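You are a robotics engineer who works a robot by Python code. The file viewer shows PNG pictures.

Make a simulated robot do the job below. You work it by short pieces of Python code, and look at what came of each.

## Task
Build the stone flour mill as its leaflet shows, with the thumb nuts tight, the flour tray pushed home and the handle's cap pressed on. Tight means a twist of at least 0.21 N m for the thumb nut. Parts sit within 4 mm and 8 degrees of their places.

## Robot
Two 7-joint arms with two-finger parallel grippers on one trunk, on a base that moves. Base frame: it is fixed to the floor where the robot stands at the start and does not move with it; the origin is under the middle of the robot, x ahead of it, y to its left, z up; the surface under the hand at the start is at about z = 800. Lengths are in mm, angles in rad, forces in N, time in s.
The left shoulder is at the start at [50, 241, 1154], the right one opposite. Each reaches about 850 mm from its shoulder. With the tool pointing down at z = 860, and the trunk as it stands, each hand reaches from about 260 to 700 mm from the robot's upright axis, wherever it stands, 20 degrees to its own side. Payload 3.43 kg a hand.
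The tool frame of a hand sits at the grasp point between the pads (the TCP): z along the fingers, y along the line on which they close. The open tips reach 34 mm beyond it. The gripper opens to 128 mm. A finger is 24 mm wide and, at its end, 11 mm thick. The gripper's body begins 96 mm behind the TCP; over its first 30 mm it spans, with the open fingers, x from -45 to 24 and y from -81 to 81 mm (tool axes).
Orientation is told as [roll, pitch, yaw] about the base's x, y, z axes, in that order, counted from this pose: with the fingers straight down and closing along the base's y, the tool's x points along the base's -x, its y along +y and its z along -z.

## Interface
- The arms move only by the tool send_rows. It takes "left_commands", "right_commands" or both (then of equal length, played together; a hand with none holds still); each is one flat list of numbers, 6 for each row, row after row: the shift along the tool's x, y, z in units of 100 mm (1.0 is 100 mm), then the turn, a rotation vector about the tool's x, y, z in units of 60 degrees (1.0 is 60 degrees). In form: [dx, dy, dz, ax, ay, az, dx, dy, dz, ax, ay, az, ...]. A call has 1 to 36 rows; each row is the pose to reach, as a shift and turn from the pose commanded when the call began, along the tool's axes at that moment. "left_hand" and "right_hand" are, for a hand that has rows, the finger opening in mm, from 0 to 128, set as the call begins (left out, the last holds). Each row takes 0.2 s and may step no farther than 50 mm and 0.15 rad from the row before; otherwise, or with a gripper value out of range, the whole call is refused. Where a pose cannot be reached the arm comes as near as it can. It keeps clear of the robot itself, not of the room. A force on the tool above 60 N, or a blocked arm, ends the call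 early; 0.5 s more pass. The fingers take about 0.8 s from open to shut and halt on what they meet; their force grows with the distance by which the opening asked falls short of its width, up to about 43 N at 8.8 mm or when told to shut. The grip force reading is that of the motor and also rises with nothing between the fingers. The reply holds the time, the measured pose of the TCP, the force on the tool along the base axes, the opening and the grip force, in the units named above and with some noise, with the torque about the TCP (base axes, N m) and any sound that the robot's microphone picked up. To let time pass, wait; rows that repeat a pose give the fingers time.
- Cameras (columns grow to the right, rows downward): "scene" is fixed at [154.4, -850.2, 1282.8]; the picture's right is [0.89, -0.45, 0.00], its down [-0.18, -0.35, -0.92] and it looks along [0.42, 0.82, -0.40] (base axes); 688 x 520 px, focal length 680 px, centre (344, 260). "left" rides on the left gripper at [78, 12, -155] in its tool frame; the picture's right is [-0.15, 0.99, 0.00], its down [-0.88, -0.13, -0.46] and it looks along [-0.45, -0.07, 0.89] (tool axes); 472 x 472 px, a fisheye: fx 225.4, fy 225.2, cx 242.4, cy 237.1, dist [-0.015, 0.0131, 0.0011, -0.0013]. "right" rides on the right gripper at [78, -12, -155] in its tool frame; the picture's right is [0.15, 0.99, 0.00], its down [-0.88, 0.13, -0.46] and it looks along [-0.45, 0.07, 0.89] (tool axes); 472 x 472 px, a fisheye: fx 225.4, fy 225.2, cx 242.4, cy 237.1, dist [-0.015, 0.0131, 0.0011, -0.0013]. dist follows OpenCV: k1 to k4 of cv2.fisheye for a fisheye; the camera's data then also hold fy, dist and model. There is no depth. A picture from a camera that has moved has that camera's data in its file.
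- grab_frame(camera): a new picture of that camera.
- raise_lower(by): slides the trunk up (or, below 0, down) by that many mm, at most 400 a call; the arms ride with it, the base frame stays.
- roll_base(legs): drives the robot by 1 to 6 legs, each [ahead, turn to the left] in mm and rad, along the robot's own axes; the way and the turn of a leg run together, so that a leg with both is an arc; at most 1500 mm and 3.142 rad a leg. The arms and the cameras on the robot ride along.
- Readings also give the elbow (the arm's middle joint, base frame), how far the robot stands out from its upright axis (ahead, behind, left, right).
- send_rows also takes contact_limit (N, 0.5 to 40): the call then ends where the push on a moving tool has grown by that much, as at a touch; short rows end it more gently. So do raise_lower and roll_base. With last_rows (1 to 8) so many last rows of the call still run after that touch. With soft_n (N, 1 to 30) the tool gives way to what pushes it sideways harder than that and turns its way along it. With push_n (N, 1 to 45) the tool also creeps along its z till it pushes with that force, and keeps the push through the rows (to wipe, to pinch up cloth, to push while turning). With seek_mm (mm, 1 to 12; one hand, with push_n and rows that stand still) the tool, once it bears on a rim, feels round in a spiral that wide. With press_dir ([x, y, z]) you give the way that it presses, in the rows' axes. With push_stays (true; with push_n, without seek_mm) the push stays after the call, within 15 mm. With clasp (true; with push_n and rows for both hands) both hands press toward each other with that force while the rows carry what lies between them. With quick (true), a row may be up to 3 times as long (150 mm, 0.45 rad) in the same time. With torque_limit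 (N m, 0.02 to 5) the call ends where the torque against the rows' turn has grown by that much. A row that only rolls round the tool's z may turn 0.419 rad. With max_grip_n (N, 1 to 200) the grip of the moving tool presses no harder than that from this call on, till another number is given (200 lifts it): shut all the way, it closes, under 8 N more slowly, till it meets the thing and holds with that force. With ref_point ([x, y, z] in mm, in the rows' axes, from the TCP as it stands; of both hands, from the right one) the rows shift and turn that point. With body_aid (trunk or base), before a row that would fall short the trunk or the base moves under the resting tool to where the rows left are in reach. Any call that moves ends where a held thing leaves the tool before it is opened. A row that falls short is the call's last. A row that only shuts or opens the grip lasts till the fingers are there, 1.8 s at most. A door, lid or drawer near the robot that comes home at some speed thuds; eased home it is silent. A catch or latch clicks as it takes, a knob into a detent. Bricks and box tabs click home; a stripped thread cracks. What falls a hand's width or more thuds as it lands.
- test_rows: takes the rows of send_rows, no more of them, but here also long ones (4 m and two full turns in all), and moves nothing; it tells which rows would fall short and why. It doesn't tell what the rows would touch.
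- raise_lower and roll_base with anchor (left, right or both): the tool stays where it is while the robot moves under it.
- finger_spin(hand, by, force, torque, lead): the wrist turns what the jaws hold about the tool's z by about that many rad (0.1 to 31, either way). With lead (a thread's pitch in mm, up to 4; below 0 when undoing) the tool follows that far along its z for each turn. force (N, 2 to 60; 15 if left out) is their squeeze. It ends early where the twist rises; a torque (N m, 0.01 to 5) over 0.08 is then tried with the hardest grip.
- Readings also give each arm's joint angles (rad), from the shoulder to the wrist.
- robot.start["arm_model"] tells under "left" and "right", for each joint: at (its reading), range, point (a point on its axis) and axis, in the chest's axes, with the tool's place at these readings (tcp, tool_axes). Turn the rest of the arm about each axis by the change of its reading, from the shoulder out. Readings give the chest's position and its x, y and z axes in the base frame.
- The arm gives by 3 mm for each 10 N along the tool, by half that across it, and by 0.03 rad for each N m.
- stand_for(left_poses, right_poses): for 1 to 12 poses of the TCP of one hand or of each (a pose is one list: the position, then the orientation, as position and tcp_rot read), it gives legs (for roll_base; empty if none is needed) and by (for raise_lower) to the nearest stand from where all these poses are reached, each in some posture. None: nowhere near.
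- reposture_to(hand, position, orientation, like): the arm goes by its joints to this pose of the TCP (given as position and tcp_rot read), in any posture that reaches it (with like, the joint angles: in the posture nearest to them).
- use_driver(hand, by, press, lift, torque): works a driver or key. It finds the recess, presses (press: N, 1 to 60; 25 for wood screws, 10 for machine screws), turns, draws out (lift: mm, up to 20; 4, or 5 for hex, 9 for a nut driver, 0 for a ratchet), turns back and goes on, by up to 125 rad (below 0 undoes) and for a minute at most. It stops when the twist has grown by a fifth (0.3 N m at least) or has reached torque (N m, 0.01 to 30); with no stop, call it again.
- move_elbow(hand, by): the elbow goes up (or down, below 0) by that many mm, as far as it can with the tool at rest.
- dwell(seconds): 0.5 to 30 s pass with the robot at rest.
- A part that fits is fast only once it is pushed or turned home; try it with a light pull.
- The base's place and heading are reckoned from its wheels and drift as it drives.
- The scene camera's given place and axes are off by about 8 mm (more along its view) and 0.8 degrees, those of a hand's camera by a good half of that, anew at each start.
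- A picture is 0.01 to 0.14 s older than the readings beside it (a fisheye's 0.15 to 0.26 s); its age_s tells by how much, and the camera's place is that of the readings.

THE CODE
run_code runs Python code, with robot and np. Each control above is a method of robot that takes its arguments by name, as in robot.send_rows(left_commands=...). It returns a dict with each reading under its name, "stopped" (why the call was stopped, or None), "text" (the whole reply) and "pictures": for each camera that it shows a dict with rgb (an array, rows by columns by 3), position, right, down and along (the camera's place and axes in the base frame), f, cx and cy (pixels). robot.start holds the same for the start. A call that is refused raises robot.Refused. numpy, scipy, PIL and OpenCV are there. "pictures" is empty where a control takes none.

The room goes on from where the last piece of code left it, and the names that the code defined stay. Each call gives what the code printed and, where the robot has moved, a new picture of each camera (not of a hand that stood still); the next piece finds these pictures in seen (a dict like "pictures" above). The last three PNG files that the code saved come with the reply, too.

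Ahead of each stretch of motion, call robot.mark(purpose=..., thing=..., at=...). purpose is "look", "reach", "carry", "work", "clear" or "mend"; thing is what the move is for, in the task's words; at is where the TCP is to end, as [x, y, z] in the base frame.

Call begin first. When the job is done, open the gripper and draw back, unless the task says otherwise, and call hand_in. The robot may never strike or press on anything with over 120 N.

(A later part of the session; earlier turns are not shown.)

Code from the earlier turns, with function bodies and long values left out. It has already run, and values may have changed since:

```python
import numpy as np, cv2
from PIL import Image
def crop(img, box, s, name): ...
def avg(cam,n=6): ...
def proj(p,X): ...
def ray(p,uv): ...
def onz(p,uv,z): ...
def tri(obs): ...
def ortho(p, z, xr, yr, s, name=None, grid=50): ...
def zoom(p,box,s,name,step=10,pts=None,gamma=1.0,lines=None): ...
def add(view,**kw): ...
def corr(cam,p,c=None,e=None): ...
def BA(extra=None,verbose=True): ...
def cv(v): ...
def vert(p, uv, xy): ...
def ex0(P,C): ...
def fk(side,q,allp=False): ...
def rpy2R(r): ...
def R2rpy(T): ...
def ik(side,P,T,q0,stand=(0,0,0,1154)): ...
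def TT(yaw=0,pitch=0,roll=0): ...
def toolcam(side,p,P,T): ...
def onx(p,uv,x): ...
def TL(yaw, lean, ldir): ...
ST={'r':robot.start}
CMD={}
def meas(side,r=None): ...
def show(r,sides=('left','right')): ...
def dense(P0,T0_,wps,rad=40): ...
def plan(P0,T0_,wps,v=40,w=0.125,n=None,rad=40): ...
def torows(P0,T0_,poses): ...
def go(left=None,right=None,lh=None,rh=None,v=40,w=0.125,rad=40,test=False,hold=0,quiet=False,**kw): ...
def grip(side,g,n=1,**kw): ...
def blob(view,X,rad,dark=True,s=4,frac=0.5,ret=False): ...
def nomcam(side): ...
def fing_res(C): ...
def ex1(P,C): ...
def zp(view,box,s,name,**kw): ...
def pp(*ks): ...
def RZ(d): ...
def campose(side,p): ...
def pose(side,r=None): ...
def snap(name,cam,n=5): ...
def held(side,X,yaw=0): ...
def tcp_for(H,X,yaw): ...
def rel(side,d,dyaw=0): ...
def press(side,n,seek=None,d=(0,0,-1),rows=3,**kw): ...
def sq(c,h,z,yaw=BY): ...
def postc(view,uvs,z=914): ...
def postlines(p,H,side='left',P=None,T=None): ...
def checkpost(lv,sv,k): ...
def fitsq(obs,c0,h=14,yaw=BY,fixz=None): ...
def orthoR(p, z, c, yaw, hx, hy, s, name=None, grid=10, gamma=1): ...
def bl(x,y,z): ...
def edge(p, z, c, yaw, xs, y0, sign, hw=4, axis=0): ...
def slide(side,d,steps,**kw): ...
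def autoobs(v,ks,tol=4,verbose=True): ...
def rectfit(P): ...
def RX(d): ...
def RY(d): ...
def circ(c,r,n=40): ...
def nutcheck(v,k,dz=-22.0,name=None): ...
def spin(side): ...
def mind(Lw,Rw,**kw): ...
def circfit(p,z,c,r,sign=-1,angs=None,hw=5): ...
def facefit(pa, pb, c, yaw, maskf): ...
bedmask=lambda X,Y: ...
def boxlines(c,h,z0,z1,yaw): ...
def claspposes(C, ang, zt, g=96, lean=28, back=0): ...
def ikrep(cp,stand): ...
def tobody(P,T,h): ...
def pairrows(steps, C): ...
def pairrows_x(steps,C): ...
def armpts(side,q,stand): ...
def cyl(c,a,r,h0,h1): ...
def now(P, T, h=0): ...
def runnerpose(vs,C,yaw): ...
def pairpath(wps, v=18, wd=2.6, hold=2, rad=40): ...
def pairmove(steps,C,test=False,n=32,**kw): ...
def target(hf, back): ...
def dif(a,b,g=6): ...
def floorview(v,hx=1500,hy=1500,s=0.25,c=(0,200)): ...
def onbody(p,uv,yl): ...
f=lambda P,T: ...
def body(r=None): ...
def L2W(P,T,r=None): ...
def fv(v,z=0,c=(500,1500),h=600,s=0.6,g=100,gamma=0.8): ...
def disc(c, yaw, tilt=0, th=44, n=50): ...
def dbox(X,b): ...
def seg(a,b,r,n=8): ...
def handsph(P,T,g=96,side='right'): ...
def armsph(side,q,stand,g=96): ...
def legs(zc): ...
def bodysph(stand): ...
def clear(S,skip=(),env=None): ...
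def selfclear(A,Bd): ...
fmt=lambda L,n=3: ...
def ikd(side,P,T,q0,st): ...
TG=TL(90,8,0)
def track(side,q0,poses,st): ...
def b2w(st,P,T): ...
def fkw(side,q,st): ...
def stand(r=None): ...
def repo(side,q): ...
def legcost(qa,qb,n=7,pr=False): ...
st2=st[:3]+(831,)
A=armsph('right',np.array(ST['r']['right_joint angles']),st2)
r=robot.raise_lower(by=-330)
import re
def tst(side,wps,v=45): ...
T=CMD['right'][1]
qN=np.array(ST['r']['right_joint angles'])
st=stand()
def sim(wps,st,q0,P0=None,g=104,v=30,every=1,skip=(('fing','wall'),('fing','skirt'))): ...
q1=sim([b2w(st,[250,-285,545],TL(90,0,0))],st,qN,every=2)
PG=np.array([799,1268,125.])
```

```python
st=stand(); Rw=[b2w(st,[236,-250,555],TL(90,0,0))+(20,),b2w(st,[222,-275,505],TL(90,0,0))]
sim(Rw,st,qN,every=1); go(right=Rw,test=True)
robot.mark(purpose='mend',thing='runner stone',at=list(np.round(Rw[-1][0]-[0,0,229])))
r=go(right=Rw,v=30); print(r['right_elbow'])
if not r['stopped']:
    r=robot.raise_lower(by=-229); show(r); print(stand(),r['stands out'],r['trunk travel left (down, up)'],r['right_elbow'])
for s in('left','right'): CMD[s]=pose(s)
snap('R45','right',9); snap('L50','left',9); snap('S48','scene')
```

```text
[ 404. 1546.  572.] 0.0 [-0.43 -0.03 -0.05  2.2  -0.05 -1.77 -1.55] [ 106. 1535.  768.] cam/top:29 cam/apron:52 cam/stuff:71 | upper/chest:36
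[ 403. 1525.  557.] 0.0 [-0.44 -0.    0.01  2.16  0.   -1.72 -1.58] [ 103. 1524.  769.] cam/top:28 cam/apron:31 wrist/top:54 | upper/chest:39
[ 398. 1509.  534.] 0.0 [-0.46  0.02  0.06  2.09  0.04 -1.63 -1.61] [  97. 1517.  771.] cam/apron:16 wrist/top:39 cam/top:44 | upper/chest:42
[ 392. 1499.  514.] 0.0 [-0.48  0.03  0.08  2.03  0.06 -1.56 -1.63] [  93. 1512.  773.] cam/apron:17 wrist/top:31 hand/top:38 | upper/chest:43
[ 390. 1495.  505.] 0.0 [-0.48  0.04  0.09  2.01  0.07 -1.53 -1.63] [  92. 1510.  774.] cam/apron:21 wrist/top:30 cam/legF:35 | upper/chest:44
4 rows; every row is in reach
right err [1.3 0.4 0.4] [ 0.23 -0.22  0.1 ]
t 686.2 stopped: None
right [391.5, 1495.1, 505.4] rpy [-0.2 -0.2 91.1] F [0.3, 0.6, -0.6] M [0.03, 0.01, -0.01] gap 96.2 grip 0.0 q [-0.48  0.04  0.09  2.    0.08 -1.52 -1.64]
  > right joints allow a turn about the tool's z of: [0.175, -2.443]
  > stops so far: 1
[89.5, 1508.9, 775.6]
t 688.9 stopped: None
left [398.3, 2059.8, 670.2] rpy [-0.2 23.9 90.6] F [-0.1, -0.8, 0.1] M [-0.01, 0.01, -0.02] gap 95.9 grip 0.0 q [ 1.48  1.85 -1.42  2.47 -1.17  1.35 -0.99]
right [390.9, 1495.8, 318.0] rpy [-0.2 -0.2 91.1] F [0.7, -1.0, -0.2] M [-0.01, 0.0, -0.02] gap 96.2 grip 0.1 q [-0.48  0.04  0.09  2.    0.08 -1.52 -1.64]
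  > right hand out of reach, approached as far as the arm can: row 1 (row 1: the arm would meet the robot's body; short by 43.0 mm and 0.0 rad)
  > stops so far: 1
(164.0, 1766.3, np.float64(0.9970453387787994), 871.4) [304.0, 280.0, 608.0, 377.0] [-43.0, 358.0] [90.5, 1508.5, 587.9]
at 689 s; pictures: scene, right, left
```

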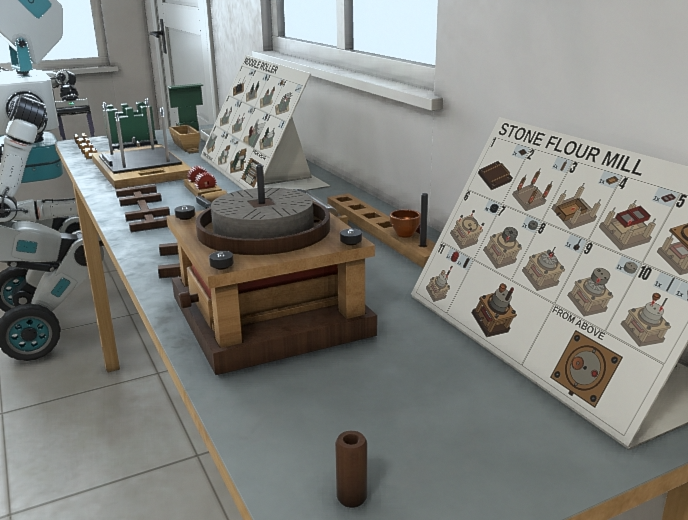

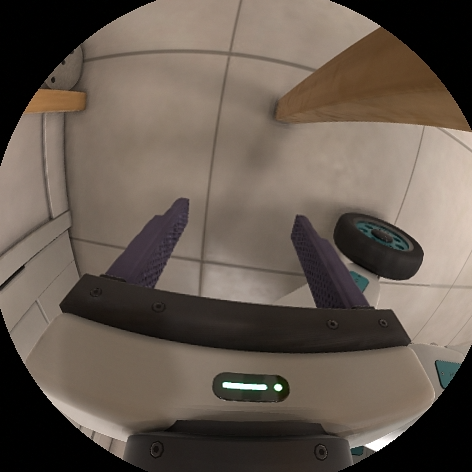

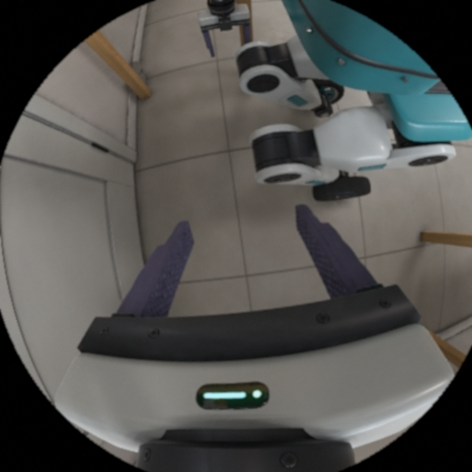

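```python
st=stand(); p=cv('L50')
for uv in((249,150),(238,62)): print('knee',[np.round(RZ(-st[2])@(onz(p,uv,z)-[st[0],st[1],0])) for z in(260,300)])
qN=np.array(ST['r']['right_joint angles'])
for d in(0,100,200,325):
    s2=(st[0]+d,st[1]+d*0.0174,st[2],st[3]); print(d,fmt(clear(armsph('right',qN,s2))),'|',fmt(clear(armsph('left',np.array(ST['r']['left_joint angles']),s2)),1),'|',fmt(clear(bodysph(s2)),2))
robot.mark(purpose='mend',thing='runner stone',at=[716,1501,318])
r=robot.roll_base(legs=[[325,0]]); show(r); print(stand(),r['stands out'],r['right_elbow'])
for s in('left','right'): CMD[s]=pose(s)
snap('R46','right',9); snap('L51','left',9); snap('S49','scene')
zoom(cv('R46'),(60,0,360,230),4,'a.png',step=10,gamma=0.75)
```

```text
knee [array([216.,  78., 260.]), array([217.,  91., 300.])]
knee [array([ 202., -242.,  260.]), array([ 204., -206.,  300.])]
0 cam/legF:34 wrist/legF:60 fore/legF:66 | body/wall:388 | wheel/legF:165 leg/legF:190
100 upper/top:60 sh/top:69 fore/legF:74 | body/wall:288 | wheel/legF:158 chest/top:189
200 upper/top:62 elbow/legF:68 sh/top:70 | body/wall:188 | leg/frame:155 wheel/legF:158
325 cam/legB:29 upper/top:64 body/wall:69 | body/wall:63 | leg/frame:30 leg/wall:50
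t 691.1 stopped: None
left [716.7, 2071.0, 669.3] rpy [-0.2 23.9 91. ] F [-0.8, 0.2, -0.4] M [0.01, -0.03, 0.02] gap 95.9 grip 0.1 q [ 1.48  1.85 -1.43  2.47 -1.17  1.35 -0.99]
right [712.5, 1503.8, 317.8] rpy [-0.1 -0.3 91.4] F [-0.1, -0.3, -0.2] M [0.02, 0.03, 0.0] gap 96.2 grip 0.1 q [-0.48  0.04  0.09  2.    0.08 -1.52 -1.64]
  > stops so far: 1
(485.0, 1774.8, np.float64(1.3179658803112821), 871.1) [304.0, 280.0, 608.0, 377.0] [415.0, 1516.2, 585.9]
at 691 s; pictures: scene, right, left, a.png
```

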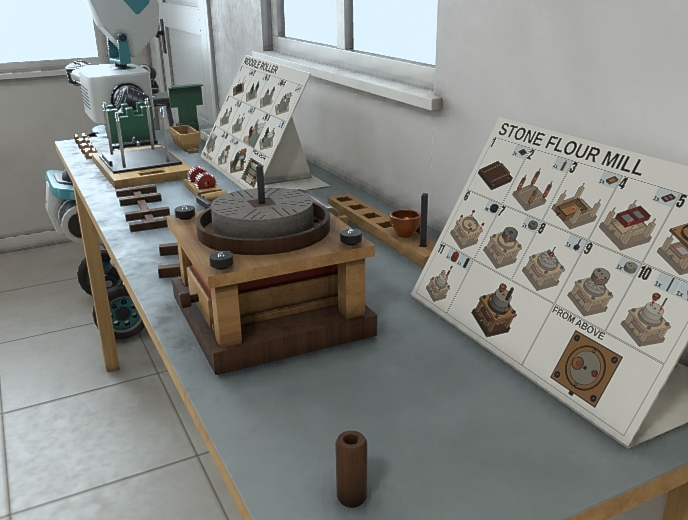

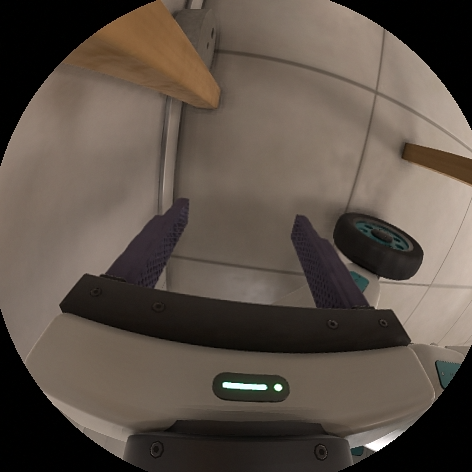

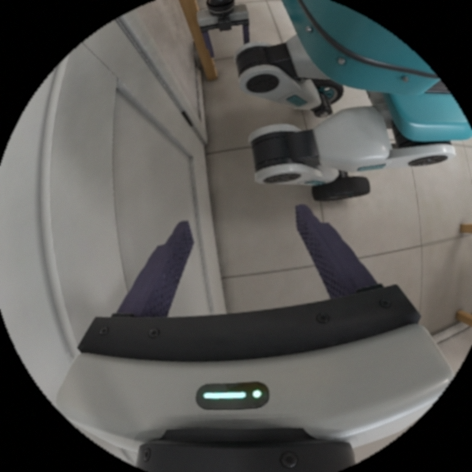

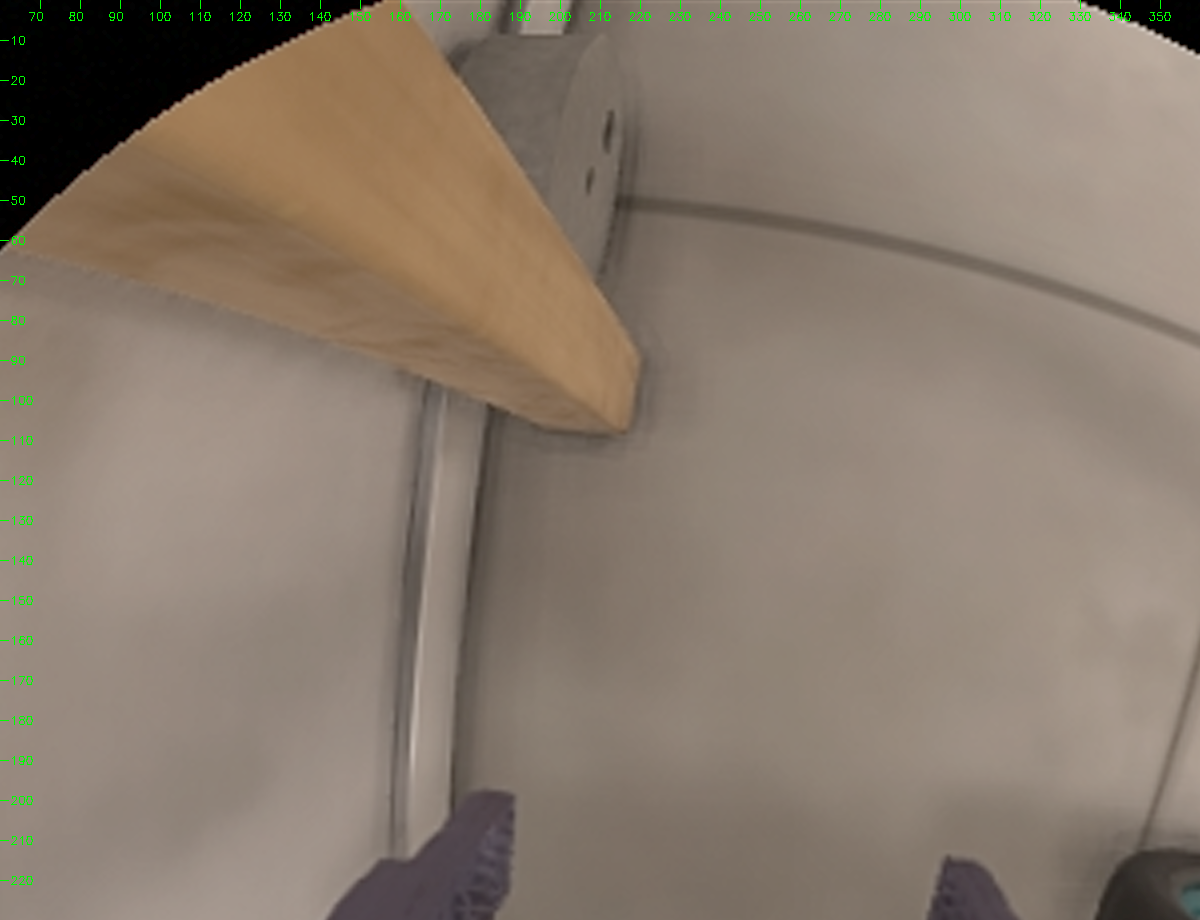

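```python
p=cv('R46'); print(p['position'])
for nm,uv in(('leg far',(220,90)),('leg near',(216.5,108)),('leg wall side',(195,106)),('skirt floor',(177,140)),('skirt floor b',(204,3)),('stone floor',(213.5,51))): print(nm,np.round(onz(p,uv,0),1))
c=onz(p,(207.6,45.2),70); print('face centre',np.round(c,1))
def onx(p,uv,x): d=ray(p,uv); return p['position']+d*(x-p['position'][0])/d[0]
def ony(p,uv,y): d=ray(p,uv); return p['position']+d*(y-p['position'][1])/d[1]
# leg edges higher up
for uv in((160,0),(175,20),(198,54)): print('far edge',np.round(ony(p,uv,1346)))
for uv in((100,38),(150,63),(180,82)): print('near edge',np.round(ony(p,uv,1388)))
# cross-section through the skirting: brightness against the ray's slope
for v in('R43','R45','R46'):
    q=cv(v); o=q['position']; xs=np.arange(830,1000,0.5); prof=0
    for y in np.arange(1480,1600,6):
        uv=proj(q,np.stack([xs,0*xs+y,0*xs],-1)).astype(np.float32); prof=prof+cv2.remap(q['rgb'].astype(np.float32).mean(2),uv[None,:,0],uv[None,:,1],cv2.INTER_CUBIC)[0]
    prof/=20; print(v,np.round(o),' '.join(f"{x:.0f}:{g:.0f}" for x,g in list(zip(xs,prof))[::6]))
L=[proj(p,a) for a in disc(c,180)]
zoom(p,(160,0,240,110),9,'a.png',step=5,gamma=0.75,lines=L)
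```

```text
[ 724.3885495  1427.38403595  472.51370217]
leg far [ 786.  1351.3    0. ]
leg near [ 786.4 1390.6    0. ]
leg wall side [ 831.1 1391.3    0. ]
skirt floor [ 859.2 1467.6    0. ]
skirt floor b [ 858.6 1143.2    0. ]
stone floor [ 814.7 1265.3    0. ]
face centre [ 813.7 1278.5   70. ]
far edge [ 789. 1346.  343.]
far edge [ 789. 1346.  310.]
far edge [ 789. 1346.  220.]
near edge [ 795. 1388.  383.]
near edge [ 792. 1388.  329.]
near edge [ 792. 1388.  257.]
R43 [ 415. 1481.  835.] 830:90 833:88 836:86 839:82 842:75 845:66 848:59 851:63 854:83 857:103 860:110 863:113 866:116 869:118 872:121 875:123 878:125 881:126 884:127 887:130 890:135 893:128 896:107 899:91 902:85 905:86 908:92 911:100 914:108 917:114 920:117 923:119 926:120 929:120 932:120 935:120 938:120 941:120 944:120 947:120 950:120 953:120 956:120 959:120 962:120 965:119 968:119 971:119 974:119 977:119 980:119 983:119 986:119 989:119 992:119 995:119 998:119
R45 [ 402. 1418.  472.] 830:94 833:92 836:91 839:89 842:87 845:86 848:81 851:74 854:64 857:53 860:62 863:85 866:95 869:102 872:107 875:110 878:112 881:115 884:117 887:119 890:121 893:123 896:126 899:127 902:129 905:129 908:129 911:129 914:130 917:130 920:130 923:131 926:131 929:129 932:135 935:147 938:143 941:121 944:104 947:93 950:81 953:81 956:92 959:103 962:113 965:122 968:126 971:127 974:128 977:129 980:130 983:130 986:130 989:130 992:131 995:131 998:131
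R46 [ 724. 1427.  473.] 830:87 833:86 836:85 839:84 842:80 845:75 848:67 851:64 854:59 857:57 860:94 863:103 866:110 869:114 872:118 875:120 878:120 881:143 884:90 887:77 890:75 893:70 896:91 899:97 902:102 905:109 908:112 911:112 914:112 917:112 920:112 923:112 926:112 929:112 932:112 935:112 938:111 941:111 944:111 947:111 950:110 953:110 956:110 959:110 962:110 965:109 968:109 971:110 974:109 977:109 980:109 983:109 986:109 989:110 992:110 995:110 998:111
at 691 s; pictures: a.png
```

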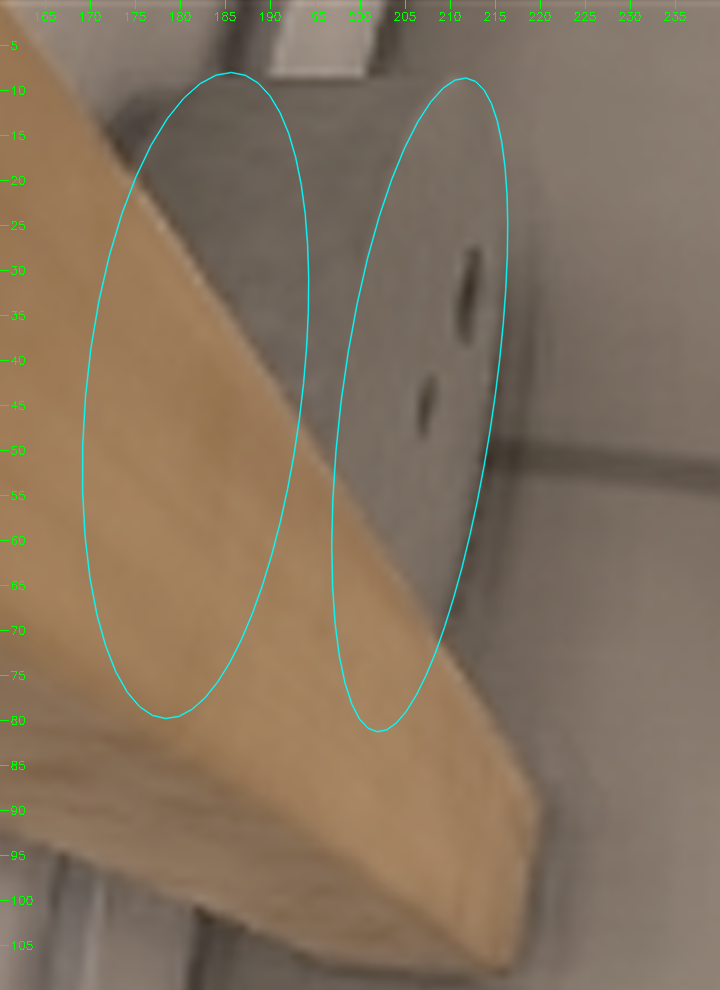

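```python
ENV={'top':([280,-500,772],[870,1422,800]),'apron':([310,-460,710],[835,1388,772]),'legF':([303,1346,0],[349,1394,772]),'legB':([784,1348,0],[832,1393,772]),
     'wall':([869.5,-2000,0],[2000,3000,2500]),'skirt':([858,-2000,0],[900,1665,72]),'frame':([853,1655,0],[900,1720,2100]),'stuff':([310,900,800],[860,1390,1000]),'floor':([-3000,-3000,-100],[3000,3000,0])}
print(np.round(onz(cv('R46'),(402,157),0)),np.round(onz(cv('R46'),(406,143),0)))
st=stand(); qN=np.array(ST['r']['right_joint angles'])
Rw=[(np.array([678,1445,300.]),TL(90,3,0),40),(np.array([684,1290,265.]),TL(90,8,0),40),(np.array([775,1274,235.]),TL(90,14,0))]
q1=sim(Rw,st,qN,g=96); go(right=Rw,test=True)
s2=st[:3]+(829,); sim([(np.array([810,1274,125.]),TL(90,12,0))],s2,q1,g=96,v=25)
```

```text
[ 338. 1382.    0.] [ 338. 1344.    0.]
[ 708. 1495.  315.] 0.0 [-0.51  0.05  0.12  2.    0.1  -1.49 -1.65] [ 408. 1514.  591.] cam/legB:38 upper/top:59 sh/top:69 | upper/chest:45
[ 695. 1472.  308.] 0.0 [-0.56  0.07  0.17  2.    0.16 -1.42 -1.68] [ 394. 1505.  599.] cam/legB:54 upper/top:55 body/legB:60 | upper/chest:48
[ 684. 1445.  301.] 0.0 [-0.6   0.11  0.23  1.97  0.23 -1.35 -1.73] [ 384. 1494.  606.] body/legB:42 elbow/legF:48 upper/top:49 | upper/chest:52
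[ 679. 1417.  294.] 0.0 [-0.61  0.15  0.29  1.92  0.3  -1.29 -1.78] [ 381. 1480.  610.] body/legB:31 elbow/legF:34 fing/legB:43 | upper/chest:55
[ 680. 1387.  287.] 0.0 [-0.61  0.19  0.34  1.86  0.38 -1.25 -1.83] [ 384. 1466.  612.] elbow/legF:22 body/legB:30 upper/legF:33 | upper/chest:59
[ 681. 1358.  280.] 0.0 [-0.6   0.24  0.39  1.78  0.45 -1.2  -1.89] [ 389. 1451.  613.] elbow/legF:12 upper/legF:23 fore/legF:28 | upper/chest:62
[ 683. 1329.  274.] 0.0 [-0.58  0.28  0.43  1.7   0.52 -1.16 -1.95] [ 395. 1437.  614.] elbow/legF:5 upper/legF:16 fore/legF:21 | upper/chest:65
[ 691. 1301.  266.] 0.0 [-0.54  0.33  0.45  1.6   0.59 -1.11 -2.02] [ 408. 1424.  613.] elbow/legF:8 upper/legF:19 upper/top:19 | upper/chest:68
[ 713. 1285.  255.] 0.0 [-0.47  0.36  0.45  1.49  0.62 -1.07 -2.06] [ 429. 1416.  607.] upper/top:16 upper/apron:21 body/legB:24 | upper/chest:69
[ 741. 1280.  246.] 0.0 [-0.39  0.37  0.43  1.39  0.62 -1.03 -2.09] [ 453. 1413.  599.] upper/top:16 upper/apron:21 body/legB:23 | upper/chest:69
[ 765. 1276.  238.] 0.0 [-0.31  0.38  0.41  1.31  0.63 -0.99 -2.11] [ 474. 1411.  594.] upper/top:16 upper/apron:22 body/legB:27 | upper/chest:69
[ 775. 1274.  235.] 0.0 [-0.28  0.38  0.4   1.27  0.63 -0.98 -2.13] [ 483. 1410.  593.] upper/top:16 upper/apron:22 body/legB:29 | upper/chest:69
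10 rows; every row is in reach
[ 779. 1274.  185.] 0.0 [-0.25  0.38  0.39  1.22  0.63 -0.96 -2.14] [ 491. 1410.  549.] body/legB:29 upper/top:34 body/wall:36 | upper/chest:69
[ 788. 1274.  168.] 0.0 [-0.18  0.39  0.36  1.11  0.62 -0.92 -2.16] [ 511. 1411.  546.] body/wall:26 body/legB:29 hand/legB:32 | upper/chest:69
[ 798. 1274.  148.] 0.0 [-0.09  0.39  0.33  0.96  0.61 -0.86 -2.2 ] [ 536. 1412.  544.] body/wall:14 wrist/legB:28 hand/legB:28 | upper/chest:68
[ 806. 1274.  132.] 0.0 [-0.    0.39  0.31  0.81  0.61 -0.81 -2.25] [ 561. 1412.  545.] body/wall:5 wrist/legB:24 hand/legB:27 | upper/chest:68
[ 810. 1274.  125.] 0.0 [ 0.04  0.39  0.31  0.74  0.62 -0.78 -2.27] [ 573. 1412.  546.] body/wall:1 wrist/legB:23 hand/legB:26 | upper/chest:68
at 691 s; pictures: scene
```

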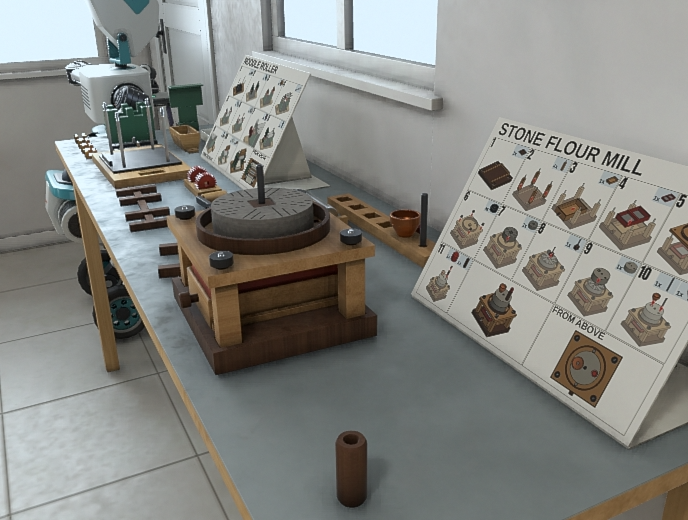

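```python
Rw=[(np.array([678,1470,235.]),TL(90,0,0),35),(np.array([678,1290,205.]),TL(90,3,0),40),(np.array([772,1274,212.]),TL(90,13,0))]
q1=sim(Rw,st,qN,g=96); go(right=Rw,test=True,v=25)
```

```text
[ 710. 1501.  308.] 0.0 [-0.49  0.04  0.1   1.98  0.09 -1.49 -1.64] [ 412. 1517.  589.] cam/legB:37 upper/top:60 sh/top:69 | upper/chest:44
[ 700. 1491.  286.] 0.0 [-0.51  0.05  0.12  1.91  0.1  -1.4  -1.66] [ 408. 1514.  591.] cam/legB:44 upper/top:59 sh/top:69 | upper/chest:45
[ 690. 1481.  262.] 0.0 [-0.52  0.06  0.13  1.82  0.12 -1.32 -1.67] [ 405. 1511.  592.] cam/legB:54 upper/top:57 body/legB:68 | upper/chest:46
[ 681. 1464.  241.] 0.0 [-0.51  0.08  0.16  1.74  0.16 -1.24 -1.7 ] [ 406. 1503.  593.] upper/top:54 body/legB:56 cam/legB:63 | upper/chest:48
[ 678. 1439.  230.] 0.0 [-0.51  0.12  0.2   1.68  0.22 -1.19 -1.74] [ 409. 1490.  594.] body/legB:38 upper/top:49 fing/legB:54 | upper/chest:51
[ 678. 1410.  225.] 0.0 [-0.5   0.17  0.24  1.62  0.29 -1.16 -1.79] [ 412. 1475.  595.] body/legB:26 fing/legB:42 upper/top:42 | upper/chest:55
[ 678. 1382.  220.] 0.0 [-0.49  0.22  0.27  1.56  0.35 -1.13 -1.84] [ 417. 1460.  596.] body/legB:26 upper/top:36 elbow/legF:37 | upper/chest:59
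[ 678. 1354.  216.] 0.0 [-0.47  0.26  0.3   1.49  0.42 -1.09 -1.9 ] [ 424. 1445.  598.] body/legB:27 upper/top:30 elbow/legF:33 | upper/chest:62
[ 678. 1326.  211.] 0.0 [-0.45  0.31  0.33  1.41  0.49 -1.06 -1.96] [ 431. 1432.  599.] upper/top:24 body/legB:28 elbow/legF:33 | upper/chest:65
[ 687. 1300.  207.] 0.0 [-0.41  0.35  0.35  1.32  0.55 -1.03 -2.03] [ 445. 1418.  599.] upper/top:18 upper/apron:25 body/legB:25 | upper/chest:68
[ 710. 1285.  207.] 0.0 [-0.36  0.38  0.36  1.26  0.59 -0.99 -2.08] [ 460. 1412.  597.] upper/top:16 upper/apron:21 body/legB:23 | upper/chest:69
[ 738. 1280.  209.] 0.0 [-0.31  0.39  0.36  1.21  0.61 -0.95 -2.11] [ 475. 1410.  594.] upper/top:15 upper/apron:21 body/legB:23 | upper/chest:70
[ 762. 1276.  211.] 0.0 [-0.26  0.39  0.35  1.17  0.63 -0.93 -2.13] [ 489. 1408.  592.] upper/top:15 upper/apron:21 body/legB:27 | upper/chest:70
[ 772. 1274.  212.] 0.0 [-0.24  0.4   0.35  1.15  0.64 -0.91 -2.14] [ 495. 1408.  591.] upper/top:15 upper/apron:21 body/legB:29 | upper/chest:70
16 rows; every row is in reach
at 691 s; pictures: scene
```

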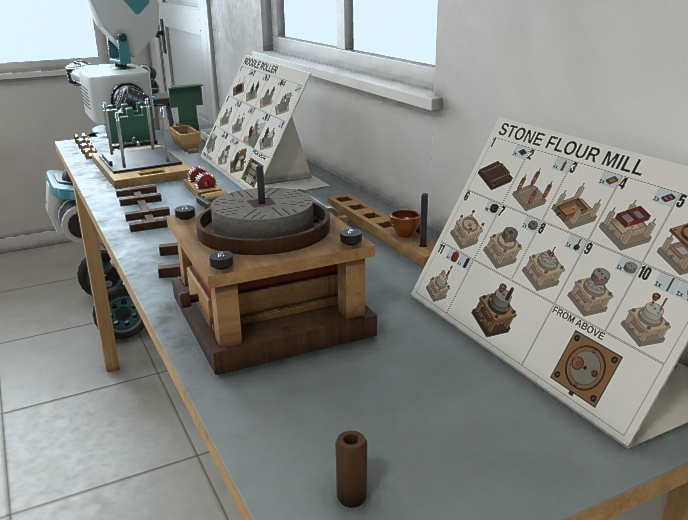

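```python
def chk(side='right',g=None,skip=()):
    r=ST['r']; A=armsph(side,np.array(r[side+'_joint angles']),stand(),g or r[side+'_finger_gap']); print('elbow',r[side+'_elbow'],'stand',np.round(stand(),1),fmt(clear(A,skip=skip),5))
robot.mark(purpose='mend',thing='runner stone',at=[772,1274,212])
r=go(right=[(np.array([678,1470,235.]),TL(90,0,0),35),(np.array([678,1385,220.]),TL(90,1,0))],v=24,hold=1); chk()
```

```text
right err [ 1.7  0.4 -1. ] [-0.12  0.25  0.24]
t 693.3 stopped: None
right [679.7, 1385.4, 219.0] rpy [-0.7  0.1 90.2] F [0.1, -0.9, 0.0] M [0.02, -0.01, -0.01] gap 96.2 grip 0.1 q [-0.48  0.22  0.26  1.56  0.34 -1.14 -1.84]
  > right joints allow a turn about the tool's z of: [0.873, -3.316]
  > stops so far: 1
elbow [421.3, 1461.2, 594.0] stand [4.8520e+02 1.7747e+03 1.3000e+00 8.7080e+02] body/legB:24 upper/top:36 elbow/legF:39 fing/legB:39 upper/legF:50
at 693 s; pictures: scene, right
```

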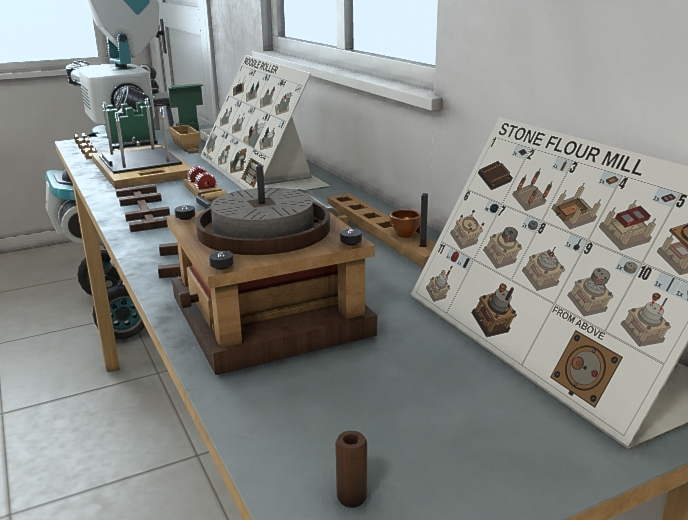

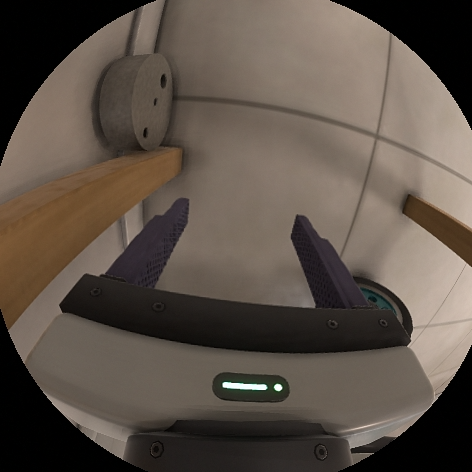

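```python
snap('R47','right',9)
Rw=[(np.array([680,1290,225.]),TL(90,4,0),40),(np.array([772,1275,236.]),TL(90,13,0))]
sim(Rw,stand(),np.array(ST['r']['right_joint angles']),g=96,every=2)
r=go(right=Rw,v=22,hold=1); chk()
if not r['stopped']:
    r=robot.raise_lower(by=-43); show(r,('right',)); chk(); print(r['trunk travel left (down, up)'])
CMD['right']=pose('right'); CMD['left']=pose('left')
r=robot.dwell(seconds=0.5); ST['r']=r
snap('R48','right',9); zoom(cv('R48'),(120,80,340,280),4.5,'a.png',gamma=0.7)
```

```text
[ 679. 1374.  220.] 0.0 [-0.48  0.23  0.28  1.55  0.37 -1.13 -1.86] [ 420. 1455.  596.] body/legB:24 upper/top:34 elbow/legF:36 | upper/chest:60
[ 680. 1322.  223.] 0.0 [-0.48  0.32  0.35  1.46  0.5  -1.09 -1.96] [ 426. 1429.  602.] upper/top:22 elbow/legF:27 body/legB:27 | upper/chest:66
[ 713. 1285.  229.] 0.0 [-0.41  0.38  0.38  1.36  0.6  -1.04 -2.05] [ 448. 1410.  602.] upper/top:15 upper/apron:19 body/legB:22 | upper/chest:70
[ 763. 1277.  235.] 0.0 [-0.31  0.4   0.38  1.3   0.63 -0.99 -2.09] [ 475. 1406.  596.] upper/top:14 upper/apron:18 body/legB:26 | upper/chest:71
[ 772. 1275.  236.] 0.0 [-0.29  0.4   0.37  1.28  0.63 -0.99 -2.09] [ 481. 1405.  595.] upper/top:14 upper/apron:18 body/legB:28 | upper/chest:71
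right err [ 1.2  1.2 -1.1] [-0.29  0.11  0.18]
t 696.3 stopped: None
right [773.2, 1276.2, 234.9] rpy [-12.9   0.3  90.2] F [0.1, 0.2, -0.2] M [0.0, 0.02, -0.01] gap 96.2 grip 0.0 q [-0.29  0.42  0.35  1.27  0.64 -0.97 -2.08]
  > right joints allow a turn about the tool's z of: [6.283, -4.363]
  > stops so far: 1
elbow [479.9, 1402.8, 598.2] stand [4.8440e+02 1.7752e+03 1.3000e+00 8.7280e+02] upper/top:12 upper/apron:15 body/legB:27 fing/wall:34 hand/legB:37
t 697.4 stopped: None
right [773.1, 1274.6, 193.3] rpy [-12.9   0.2  90.2] F [-0.1, 0.1, 0.2] M [0.03, 0.0, 0.02] gap 96.2 grip 0.0 q [-0.28  0.4   0.37  1.27  0.63 -0.98 -2.09]
  > stops so far: 1
elbow [480.9, 1404.4, 553.4] stand [4.8370e+02 1.7752e+03 1.3000e+00 8.2890e+02] body/legB:27 upper/top:32 fing/wall:34 upper/apron:36 hand/legB:37
[0.0, 401.0]
at 698 s; pictures: scene, right, left, a.png
```

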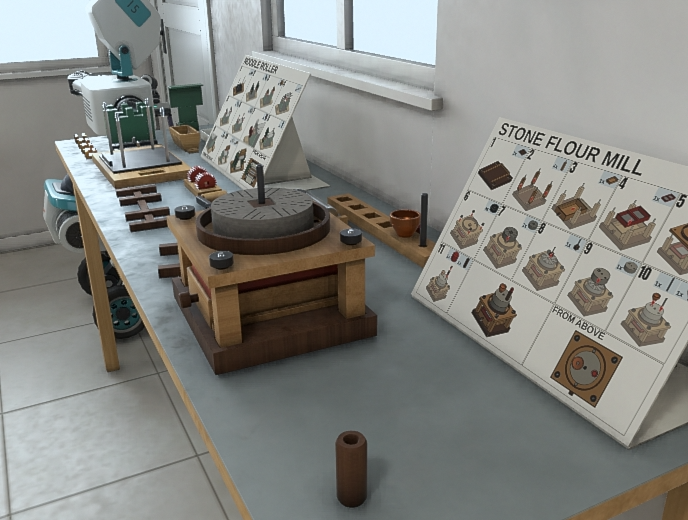

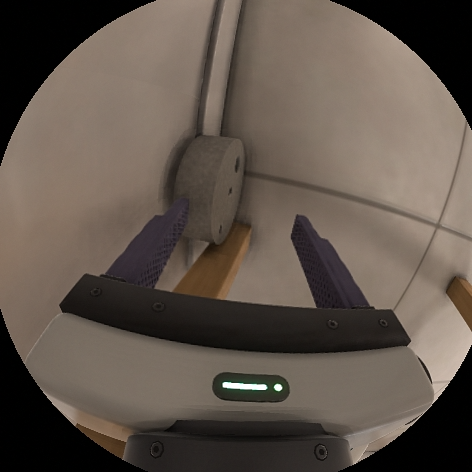

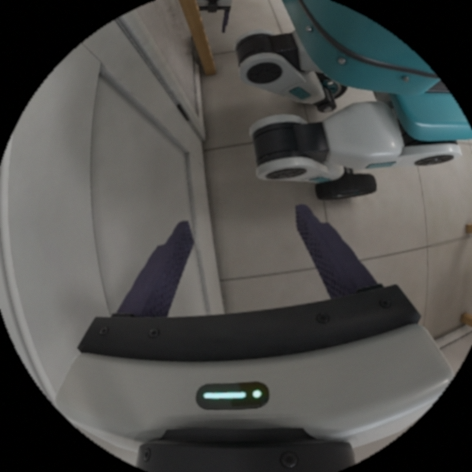

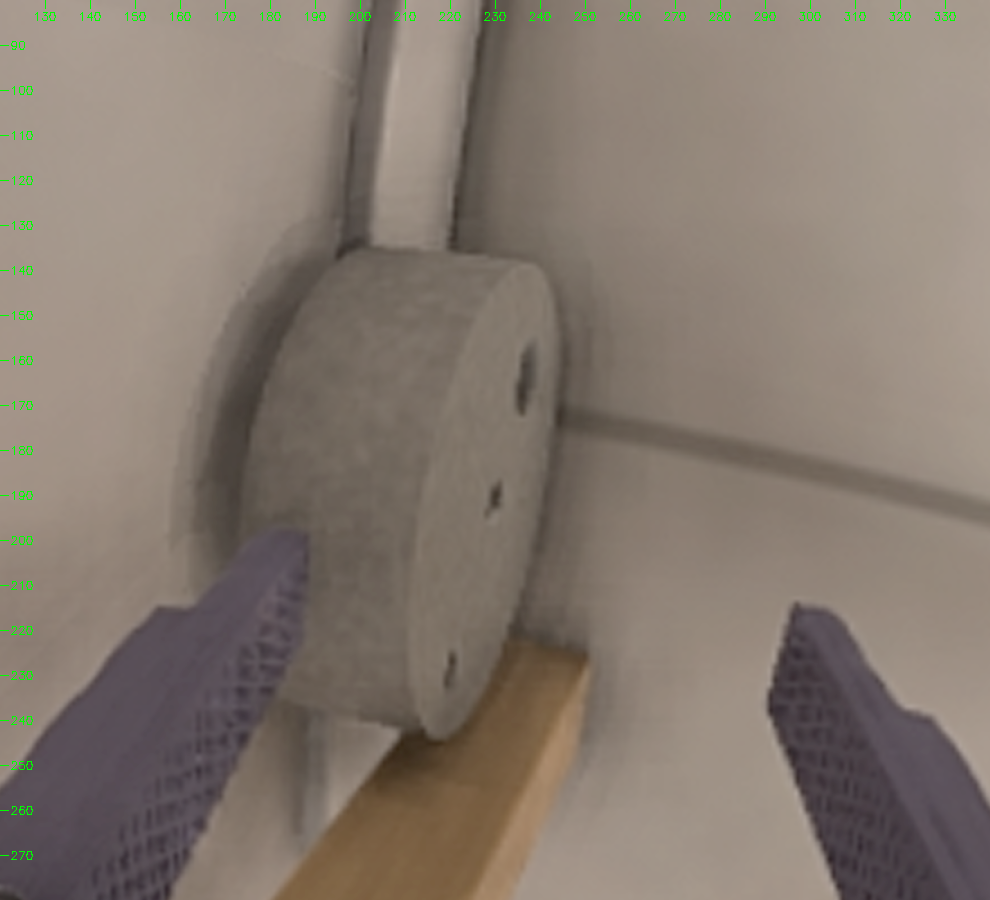

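```python
def gray(p): return p['rgb'].astype(np.float32).mean(2)
def samp(p,X):
    uv=proj(p,X).astype(np.float32).reshape(1,-1,2); return cv2.remap(gray(p),uv[...,0],uv[...,1],cv2.INTER_CUBIC)[0]
for v in('R47','R48'):
    q=cv(v); o=q['position']; xs=np.arange(845,930,0.25); prof=0
    for y in np.arange(1100,1175,3): prof=prof+samp(q,np.stack([xs,0*xs+y,0*xs],-1))
    prof/=25; g=np.gradient(np.convolve(prof,np.ones(5)/5,'same')); print(v,np.round(o,1),' '.join(f"{x:.0f}:{g_:.0f}" for x,g_ in list(zip(xs,prof))[::8]))
p7,p8=cv('R47'),cv('R48')
hc=tri([(p7,(155.5,102)),(p8,(229.9,190.5))]); print(hc)
c=np.array([814,1278.8,70.]); ims=[]
for q,box in((p7,(85,40,195,165)),(p8,(155,125,265,250))):
    ims.append(zoom(q,box,7,None,step=10,gamma=0.6,lines=[proj(q,a) for a in disc(c,180)]))
Image.fromarray(np.hstack(ims)).save('a.png')
# brightness along x over the top of the rim
for v in('R47','R48'):
    q=cv(v); xs=np.arange(806,872,0.5)
    for ang in(50,70) if v=='R48' else (70,95):
        prof=np.mean([samp(q,np.stack([xs,0*xs+1278.8-70*np.cos(np.radians(a)),0*xs+70+70*np.sin(np.radians(a))],-1)) for a in np.arange(ang-8,ang+9,2)],0)
        print(v,ang,' '.join(f"{x:.0f}:{g_:.0f}" for x,g_ in list(zip(xs,prof))[::2] if x<820 or x>852))
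```

```text
R47 [ 687.5 1309.1  373.9] 845:78 847:77 849:75 851:74 853:72 855:68 857:62 859:53 861:47 863:38 865:53 867:84 869:93 871:101 873:107 875:110 877:111 879:113 881:115 883:117 885:118 887:118 889:118 891:117 893:116 895:116 897:116 899:116 901:117 903:121 905:110 907:91 909:82 911:75 913:66 915:54 917:49 919:50 921:57 923:72 925:89 927:97 929:101
R48 [ 747.7 1199.1  345.9] 845:81 847:80 849:77 851:74 853:68 855:61 857:57 859:57 861:51 863:40 865:70 867:94 869:99 871:109 873:117 875:122 877:124 879:125 881:126 883:126 885:127 887:127 889:128 891:131 893:127 895:96 897:72 899:66 901:64 903:62 905:53 907:64 909:77 911:81 913:87 915:97 917:105 919:111 921:115 923:117 925:118 927:119 929:119
(array([ 817.13431305, 1278.84118451,   66.75413332]), [array([ 0.3, -0.1]), array([-0.3,  0.1])])
R47 70 806:78 807:78 808:78 809:79 810:80 811:79 812:78 813:78 814:79 815:80 816:79 817:71 818:67 819:68 853:59 854:58 855:58 856:57 857:57 858:58 859:59 860:60 861:53 862:41 863:38 864:39 865:39 866:39 867:40 868:44 869:53 870:61 871:65
R47 95 806:79 807:79 808:78 809:77 810:78 811:78 812:79 813:79 814:79 815:80 816:76 817:70 818:68 819:70 853:60 854:60 855:59 856:58 857:57 858:57 859:58 860:57 861:49 862:38 863:35 864:38 865:39 866:40 867:41 868:45 869:48 870:50 871:54
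R48 50 806:87 807:88 808:86 809:86 810:87 811:86 812:87 813:87 814:88 815:88 816:85 817:79 818:77 819:76 853:68 854:67 855:66 856:65 857:64 858:61 859:60 860:58 861:48 862:41 863:40 864:41 865:41 866:43 867:45 868:48 869:51 870:54 871:57
R48 70 806:84 807:83 808:82 809:83 810:84 811:83 812:83 813:83 814:83 815:83 816:78 817:73 818:73 819:74 853:63 854:62 855:61 856:61 857:60 858:59 859:58 860:55 861:45 862:37 863:36 864:38 865:38 866:38 867:39 868:41 869:43 870:47 871:53
at 698 s; pictures: a.png
```

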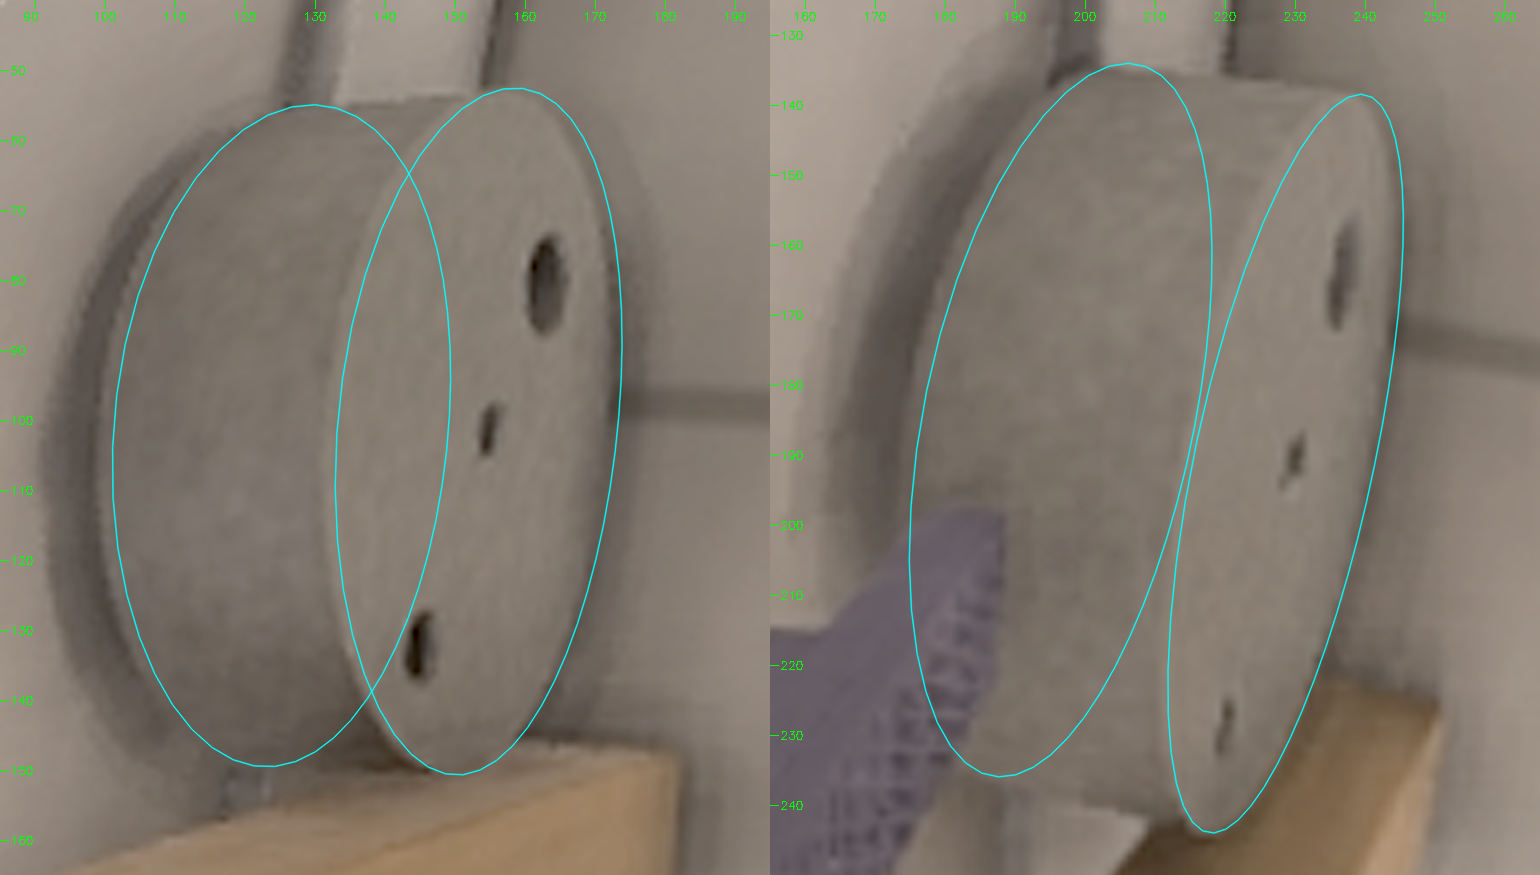

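```python
ENV['wall']=([874.5,-2000,0],[2000,3000,2500]); ENV['skirt']=([864,-2000,0],[900,1665,72])
TG=TL(90,13,0)
def tipP(x,y,z,T=TG,g=96.2):
    # TCP for the inner tip edge of the outer (wall side) finger at x,y,z
    return np.array([x,y,z],float)-T@np.array([0,-g/2,34.])
print(TG@[0,-1,0],tipP(862,1278,147),tipP(863,1278,113.5))
Rw=[(tipP(856,1278,158),TG,8),(tipP(862,1278,147),TG)]
sim(Rw+[(tipP(863,1278,113.5),TG)],stand(),np.array(ST['r']['right_joint angles']),g=96,v=15,skip=[('fing','wall')]); go(right=Rw+[(tipP(863,1278,110),TG)],test=True)
robot.mark(purpose='mend',thing='runner stone',at=list(np.round(tipP(863,1278,113.5),1)))
r=go(right=Rw,v=5,hold=2,contact_limit=4); chk()
snap('R49','right',9); P,T=pose('right'); print('tip',np.round(P+T@[0,-48.1,34],1))
q=cv('R49'); xs=np.arange(806,872,0.5)
for ang in(45,60):
    prof=np.mean([samp(q,np.stack([xs,0*xs+1278.8-70*np.cos(np.radians(a)),0*xs+70+70*np.sin(np.radians(a))],-1)) for a in np.arange(ang-6,ang+7,2)],0)
    print(ang,' '.join(f"{x:.0f}:{g_:.0f}" for x,g_ in list(zip(xs,prof))[::2] if 812<x<821 or x>855))
fing=[np.array([P+T@[x,-y,z] for x,y,z in((12,48.1,0),(12,48.1,34),(12,59.1,34),(12,59.1,0))]),np.array([P+T@[x,-48.1,34] for x in(12,-12)])]
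zoom(q,(140,140,260,260),8,'a.png',gamma=0.55,lines=[proj(q,a) for a in disc([816.3,1278.8,70],180,th=44.7)+fing])
```

```text
[ 9.74370065e-01 -2.22044605e-16  2.24951054e-01] [ 807.48446404 1278.          169.30843649] [ 808.48446404 1278.          135.80843649]
[ 777. 1276.  190.] 0.0 [-0.26  0.4   0.36  1.25  0.62 -0.98 -2.09] [ 487. 1406.  552.] body/legB:27 upper/top:32 hand/legB:34 | upper/chest:71
[ 789. 1277.  185.] 0.0 [-0.22  0.4   0.34  1.2   0.61 -0.97 -2.09] [ 499. 1406.  549.] body/legB:26 hand/legB:29 body/wall:29 | upper/chest:70
[ 801. 1278.  179.] 0.0 [-0.17  0.41  0.32  1.14  0.6  -0.95 -2.1 ] [ 514. 1407.  547.] body/wall:17 wrist/legB:24 hand/legB:24 | upper/chest:70
[ 807. 1278.  167.] 0.0 [-0.12  0.4   0.31  1.06  0.6  -0.91 -2.13] [ 527. 1408.  546.] body/wall:11 wrist/legB:21 hand/legB:23 | upper/chest:70
[ 808. 1278.  153.] 0.0 [-0.08  0.4   0.3   0.97  0.61 -0.87 -2.16] [ 539. 1409.  545.] body/wall:10 wrist/legB:21 hand/legB:23 | upper/chest:69
[ 808. 1278.  141.] 0.0 [-0.04  0.4   0.29  0.89  0.62 -0.82 -2.2 ] [ 549. 1411.  545.] body/wall:10 wrist/legB:21 hand/legB:23 | upper/chest:69
[ 808. 1278.  136.] 0.0 [-0.03  0.39  0.29  0.85  0.63 -0.8  -2.22] [ 554. 1411.  545.] body/wall:10 wrist/legB:21 hand/legB:23 | upper/chest:69
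4 rows; every row is in reach
right err [-0.3  0.8  0.6] [ 0.34 -0.01  0.13]
t 700.7 stopped: None
right [807.2, 1278.8, 169.9] rpy [-13.   -0.3  90.1] F [0.5, -0.6, 0.6] M [0.0, 0.02, 0.02] gap 96.2 grip 0.1 q [-0.13  0.41  0.3   1.07  0.62 -0.92 -2.12]
  > right joints allow a turn about the tool's z of: [2.443, -1.222]
  > stops so far: 1
elbow [526.8, 1406.0, 546.5] stand [4.8370e+02 1.7752e+03 1.3000e+00 8.2890e+02] fing/wall:4 body/wall:12 wrist/legB:23 hand/legB:24 body/legB:25
tip [ 861.6 1278.6  147.2]
45 813:91 814:91 815:91 816:83 817:75 818:74 819:74 820:75 856:64 857:63 858:61 859:60 860:56 861:48 862:44 863:45 864:45 865:46 866:50 867:53 868:55 869:58 870:65 871:72
60 813:88 814:88 815:89 816:82 817:78 818:78 819:77 820:77 856:65 857:63 858:60 859:59 860:57 861:46 862:41 863:41 864:41 865:42 866:43 867:44 868:45 869:47 870:51 871:57
at 701 s; pictures: scene, right, a.png
```

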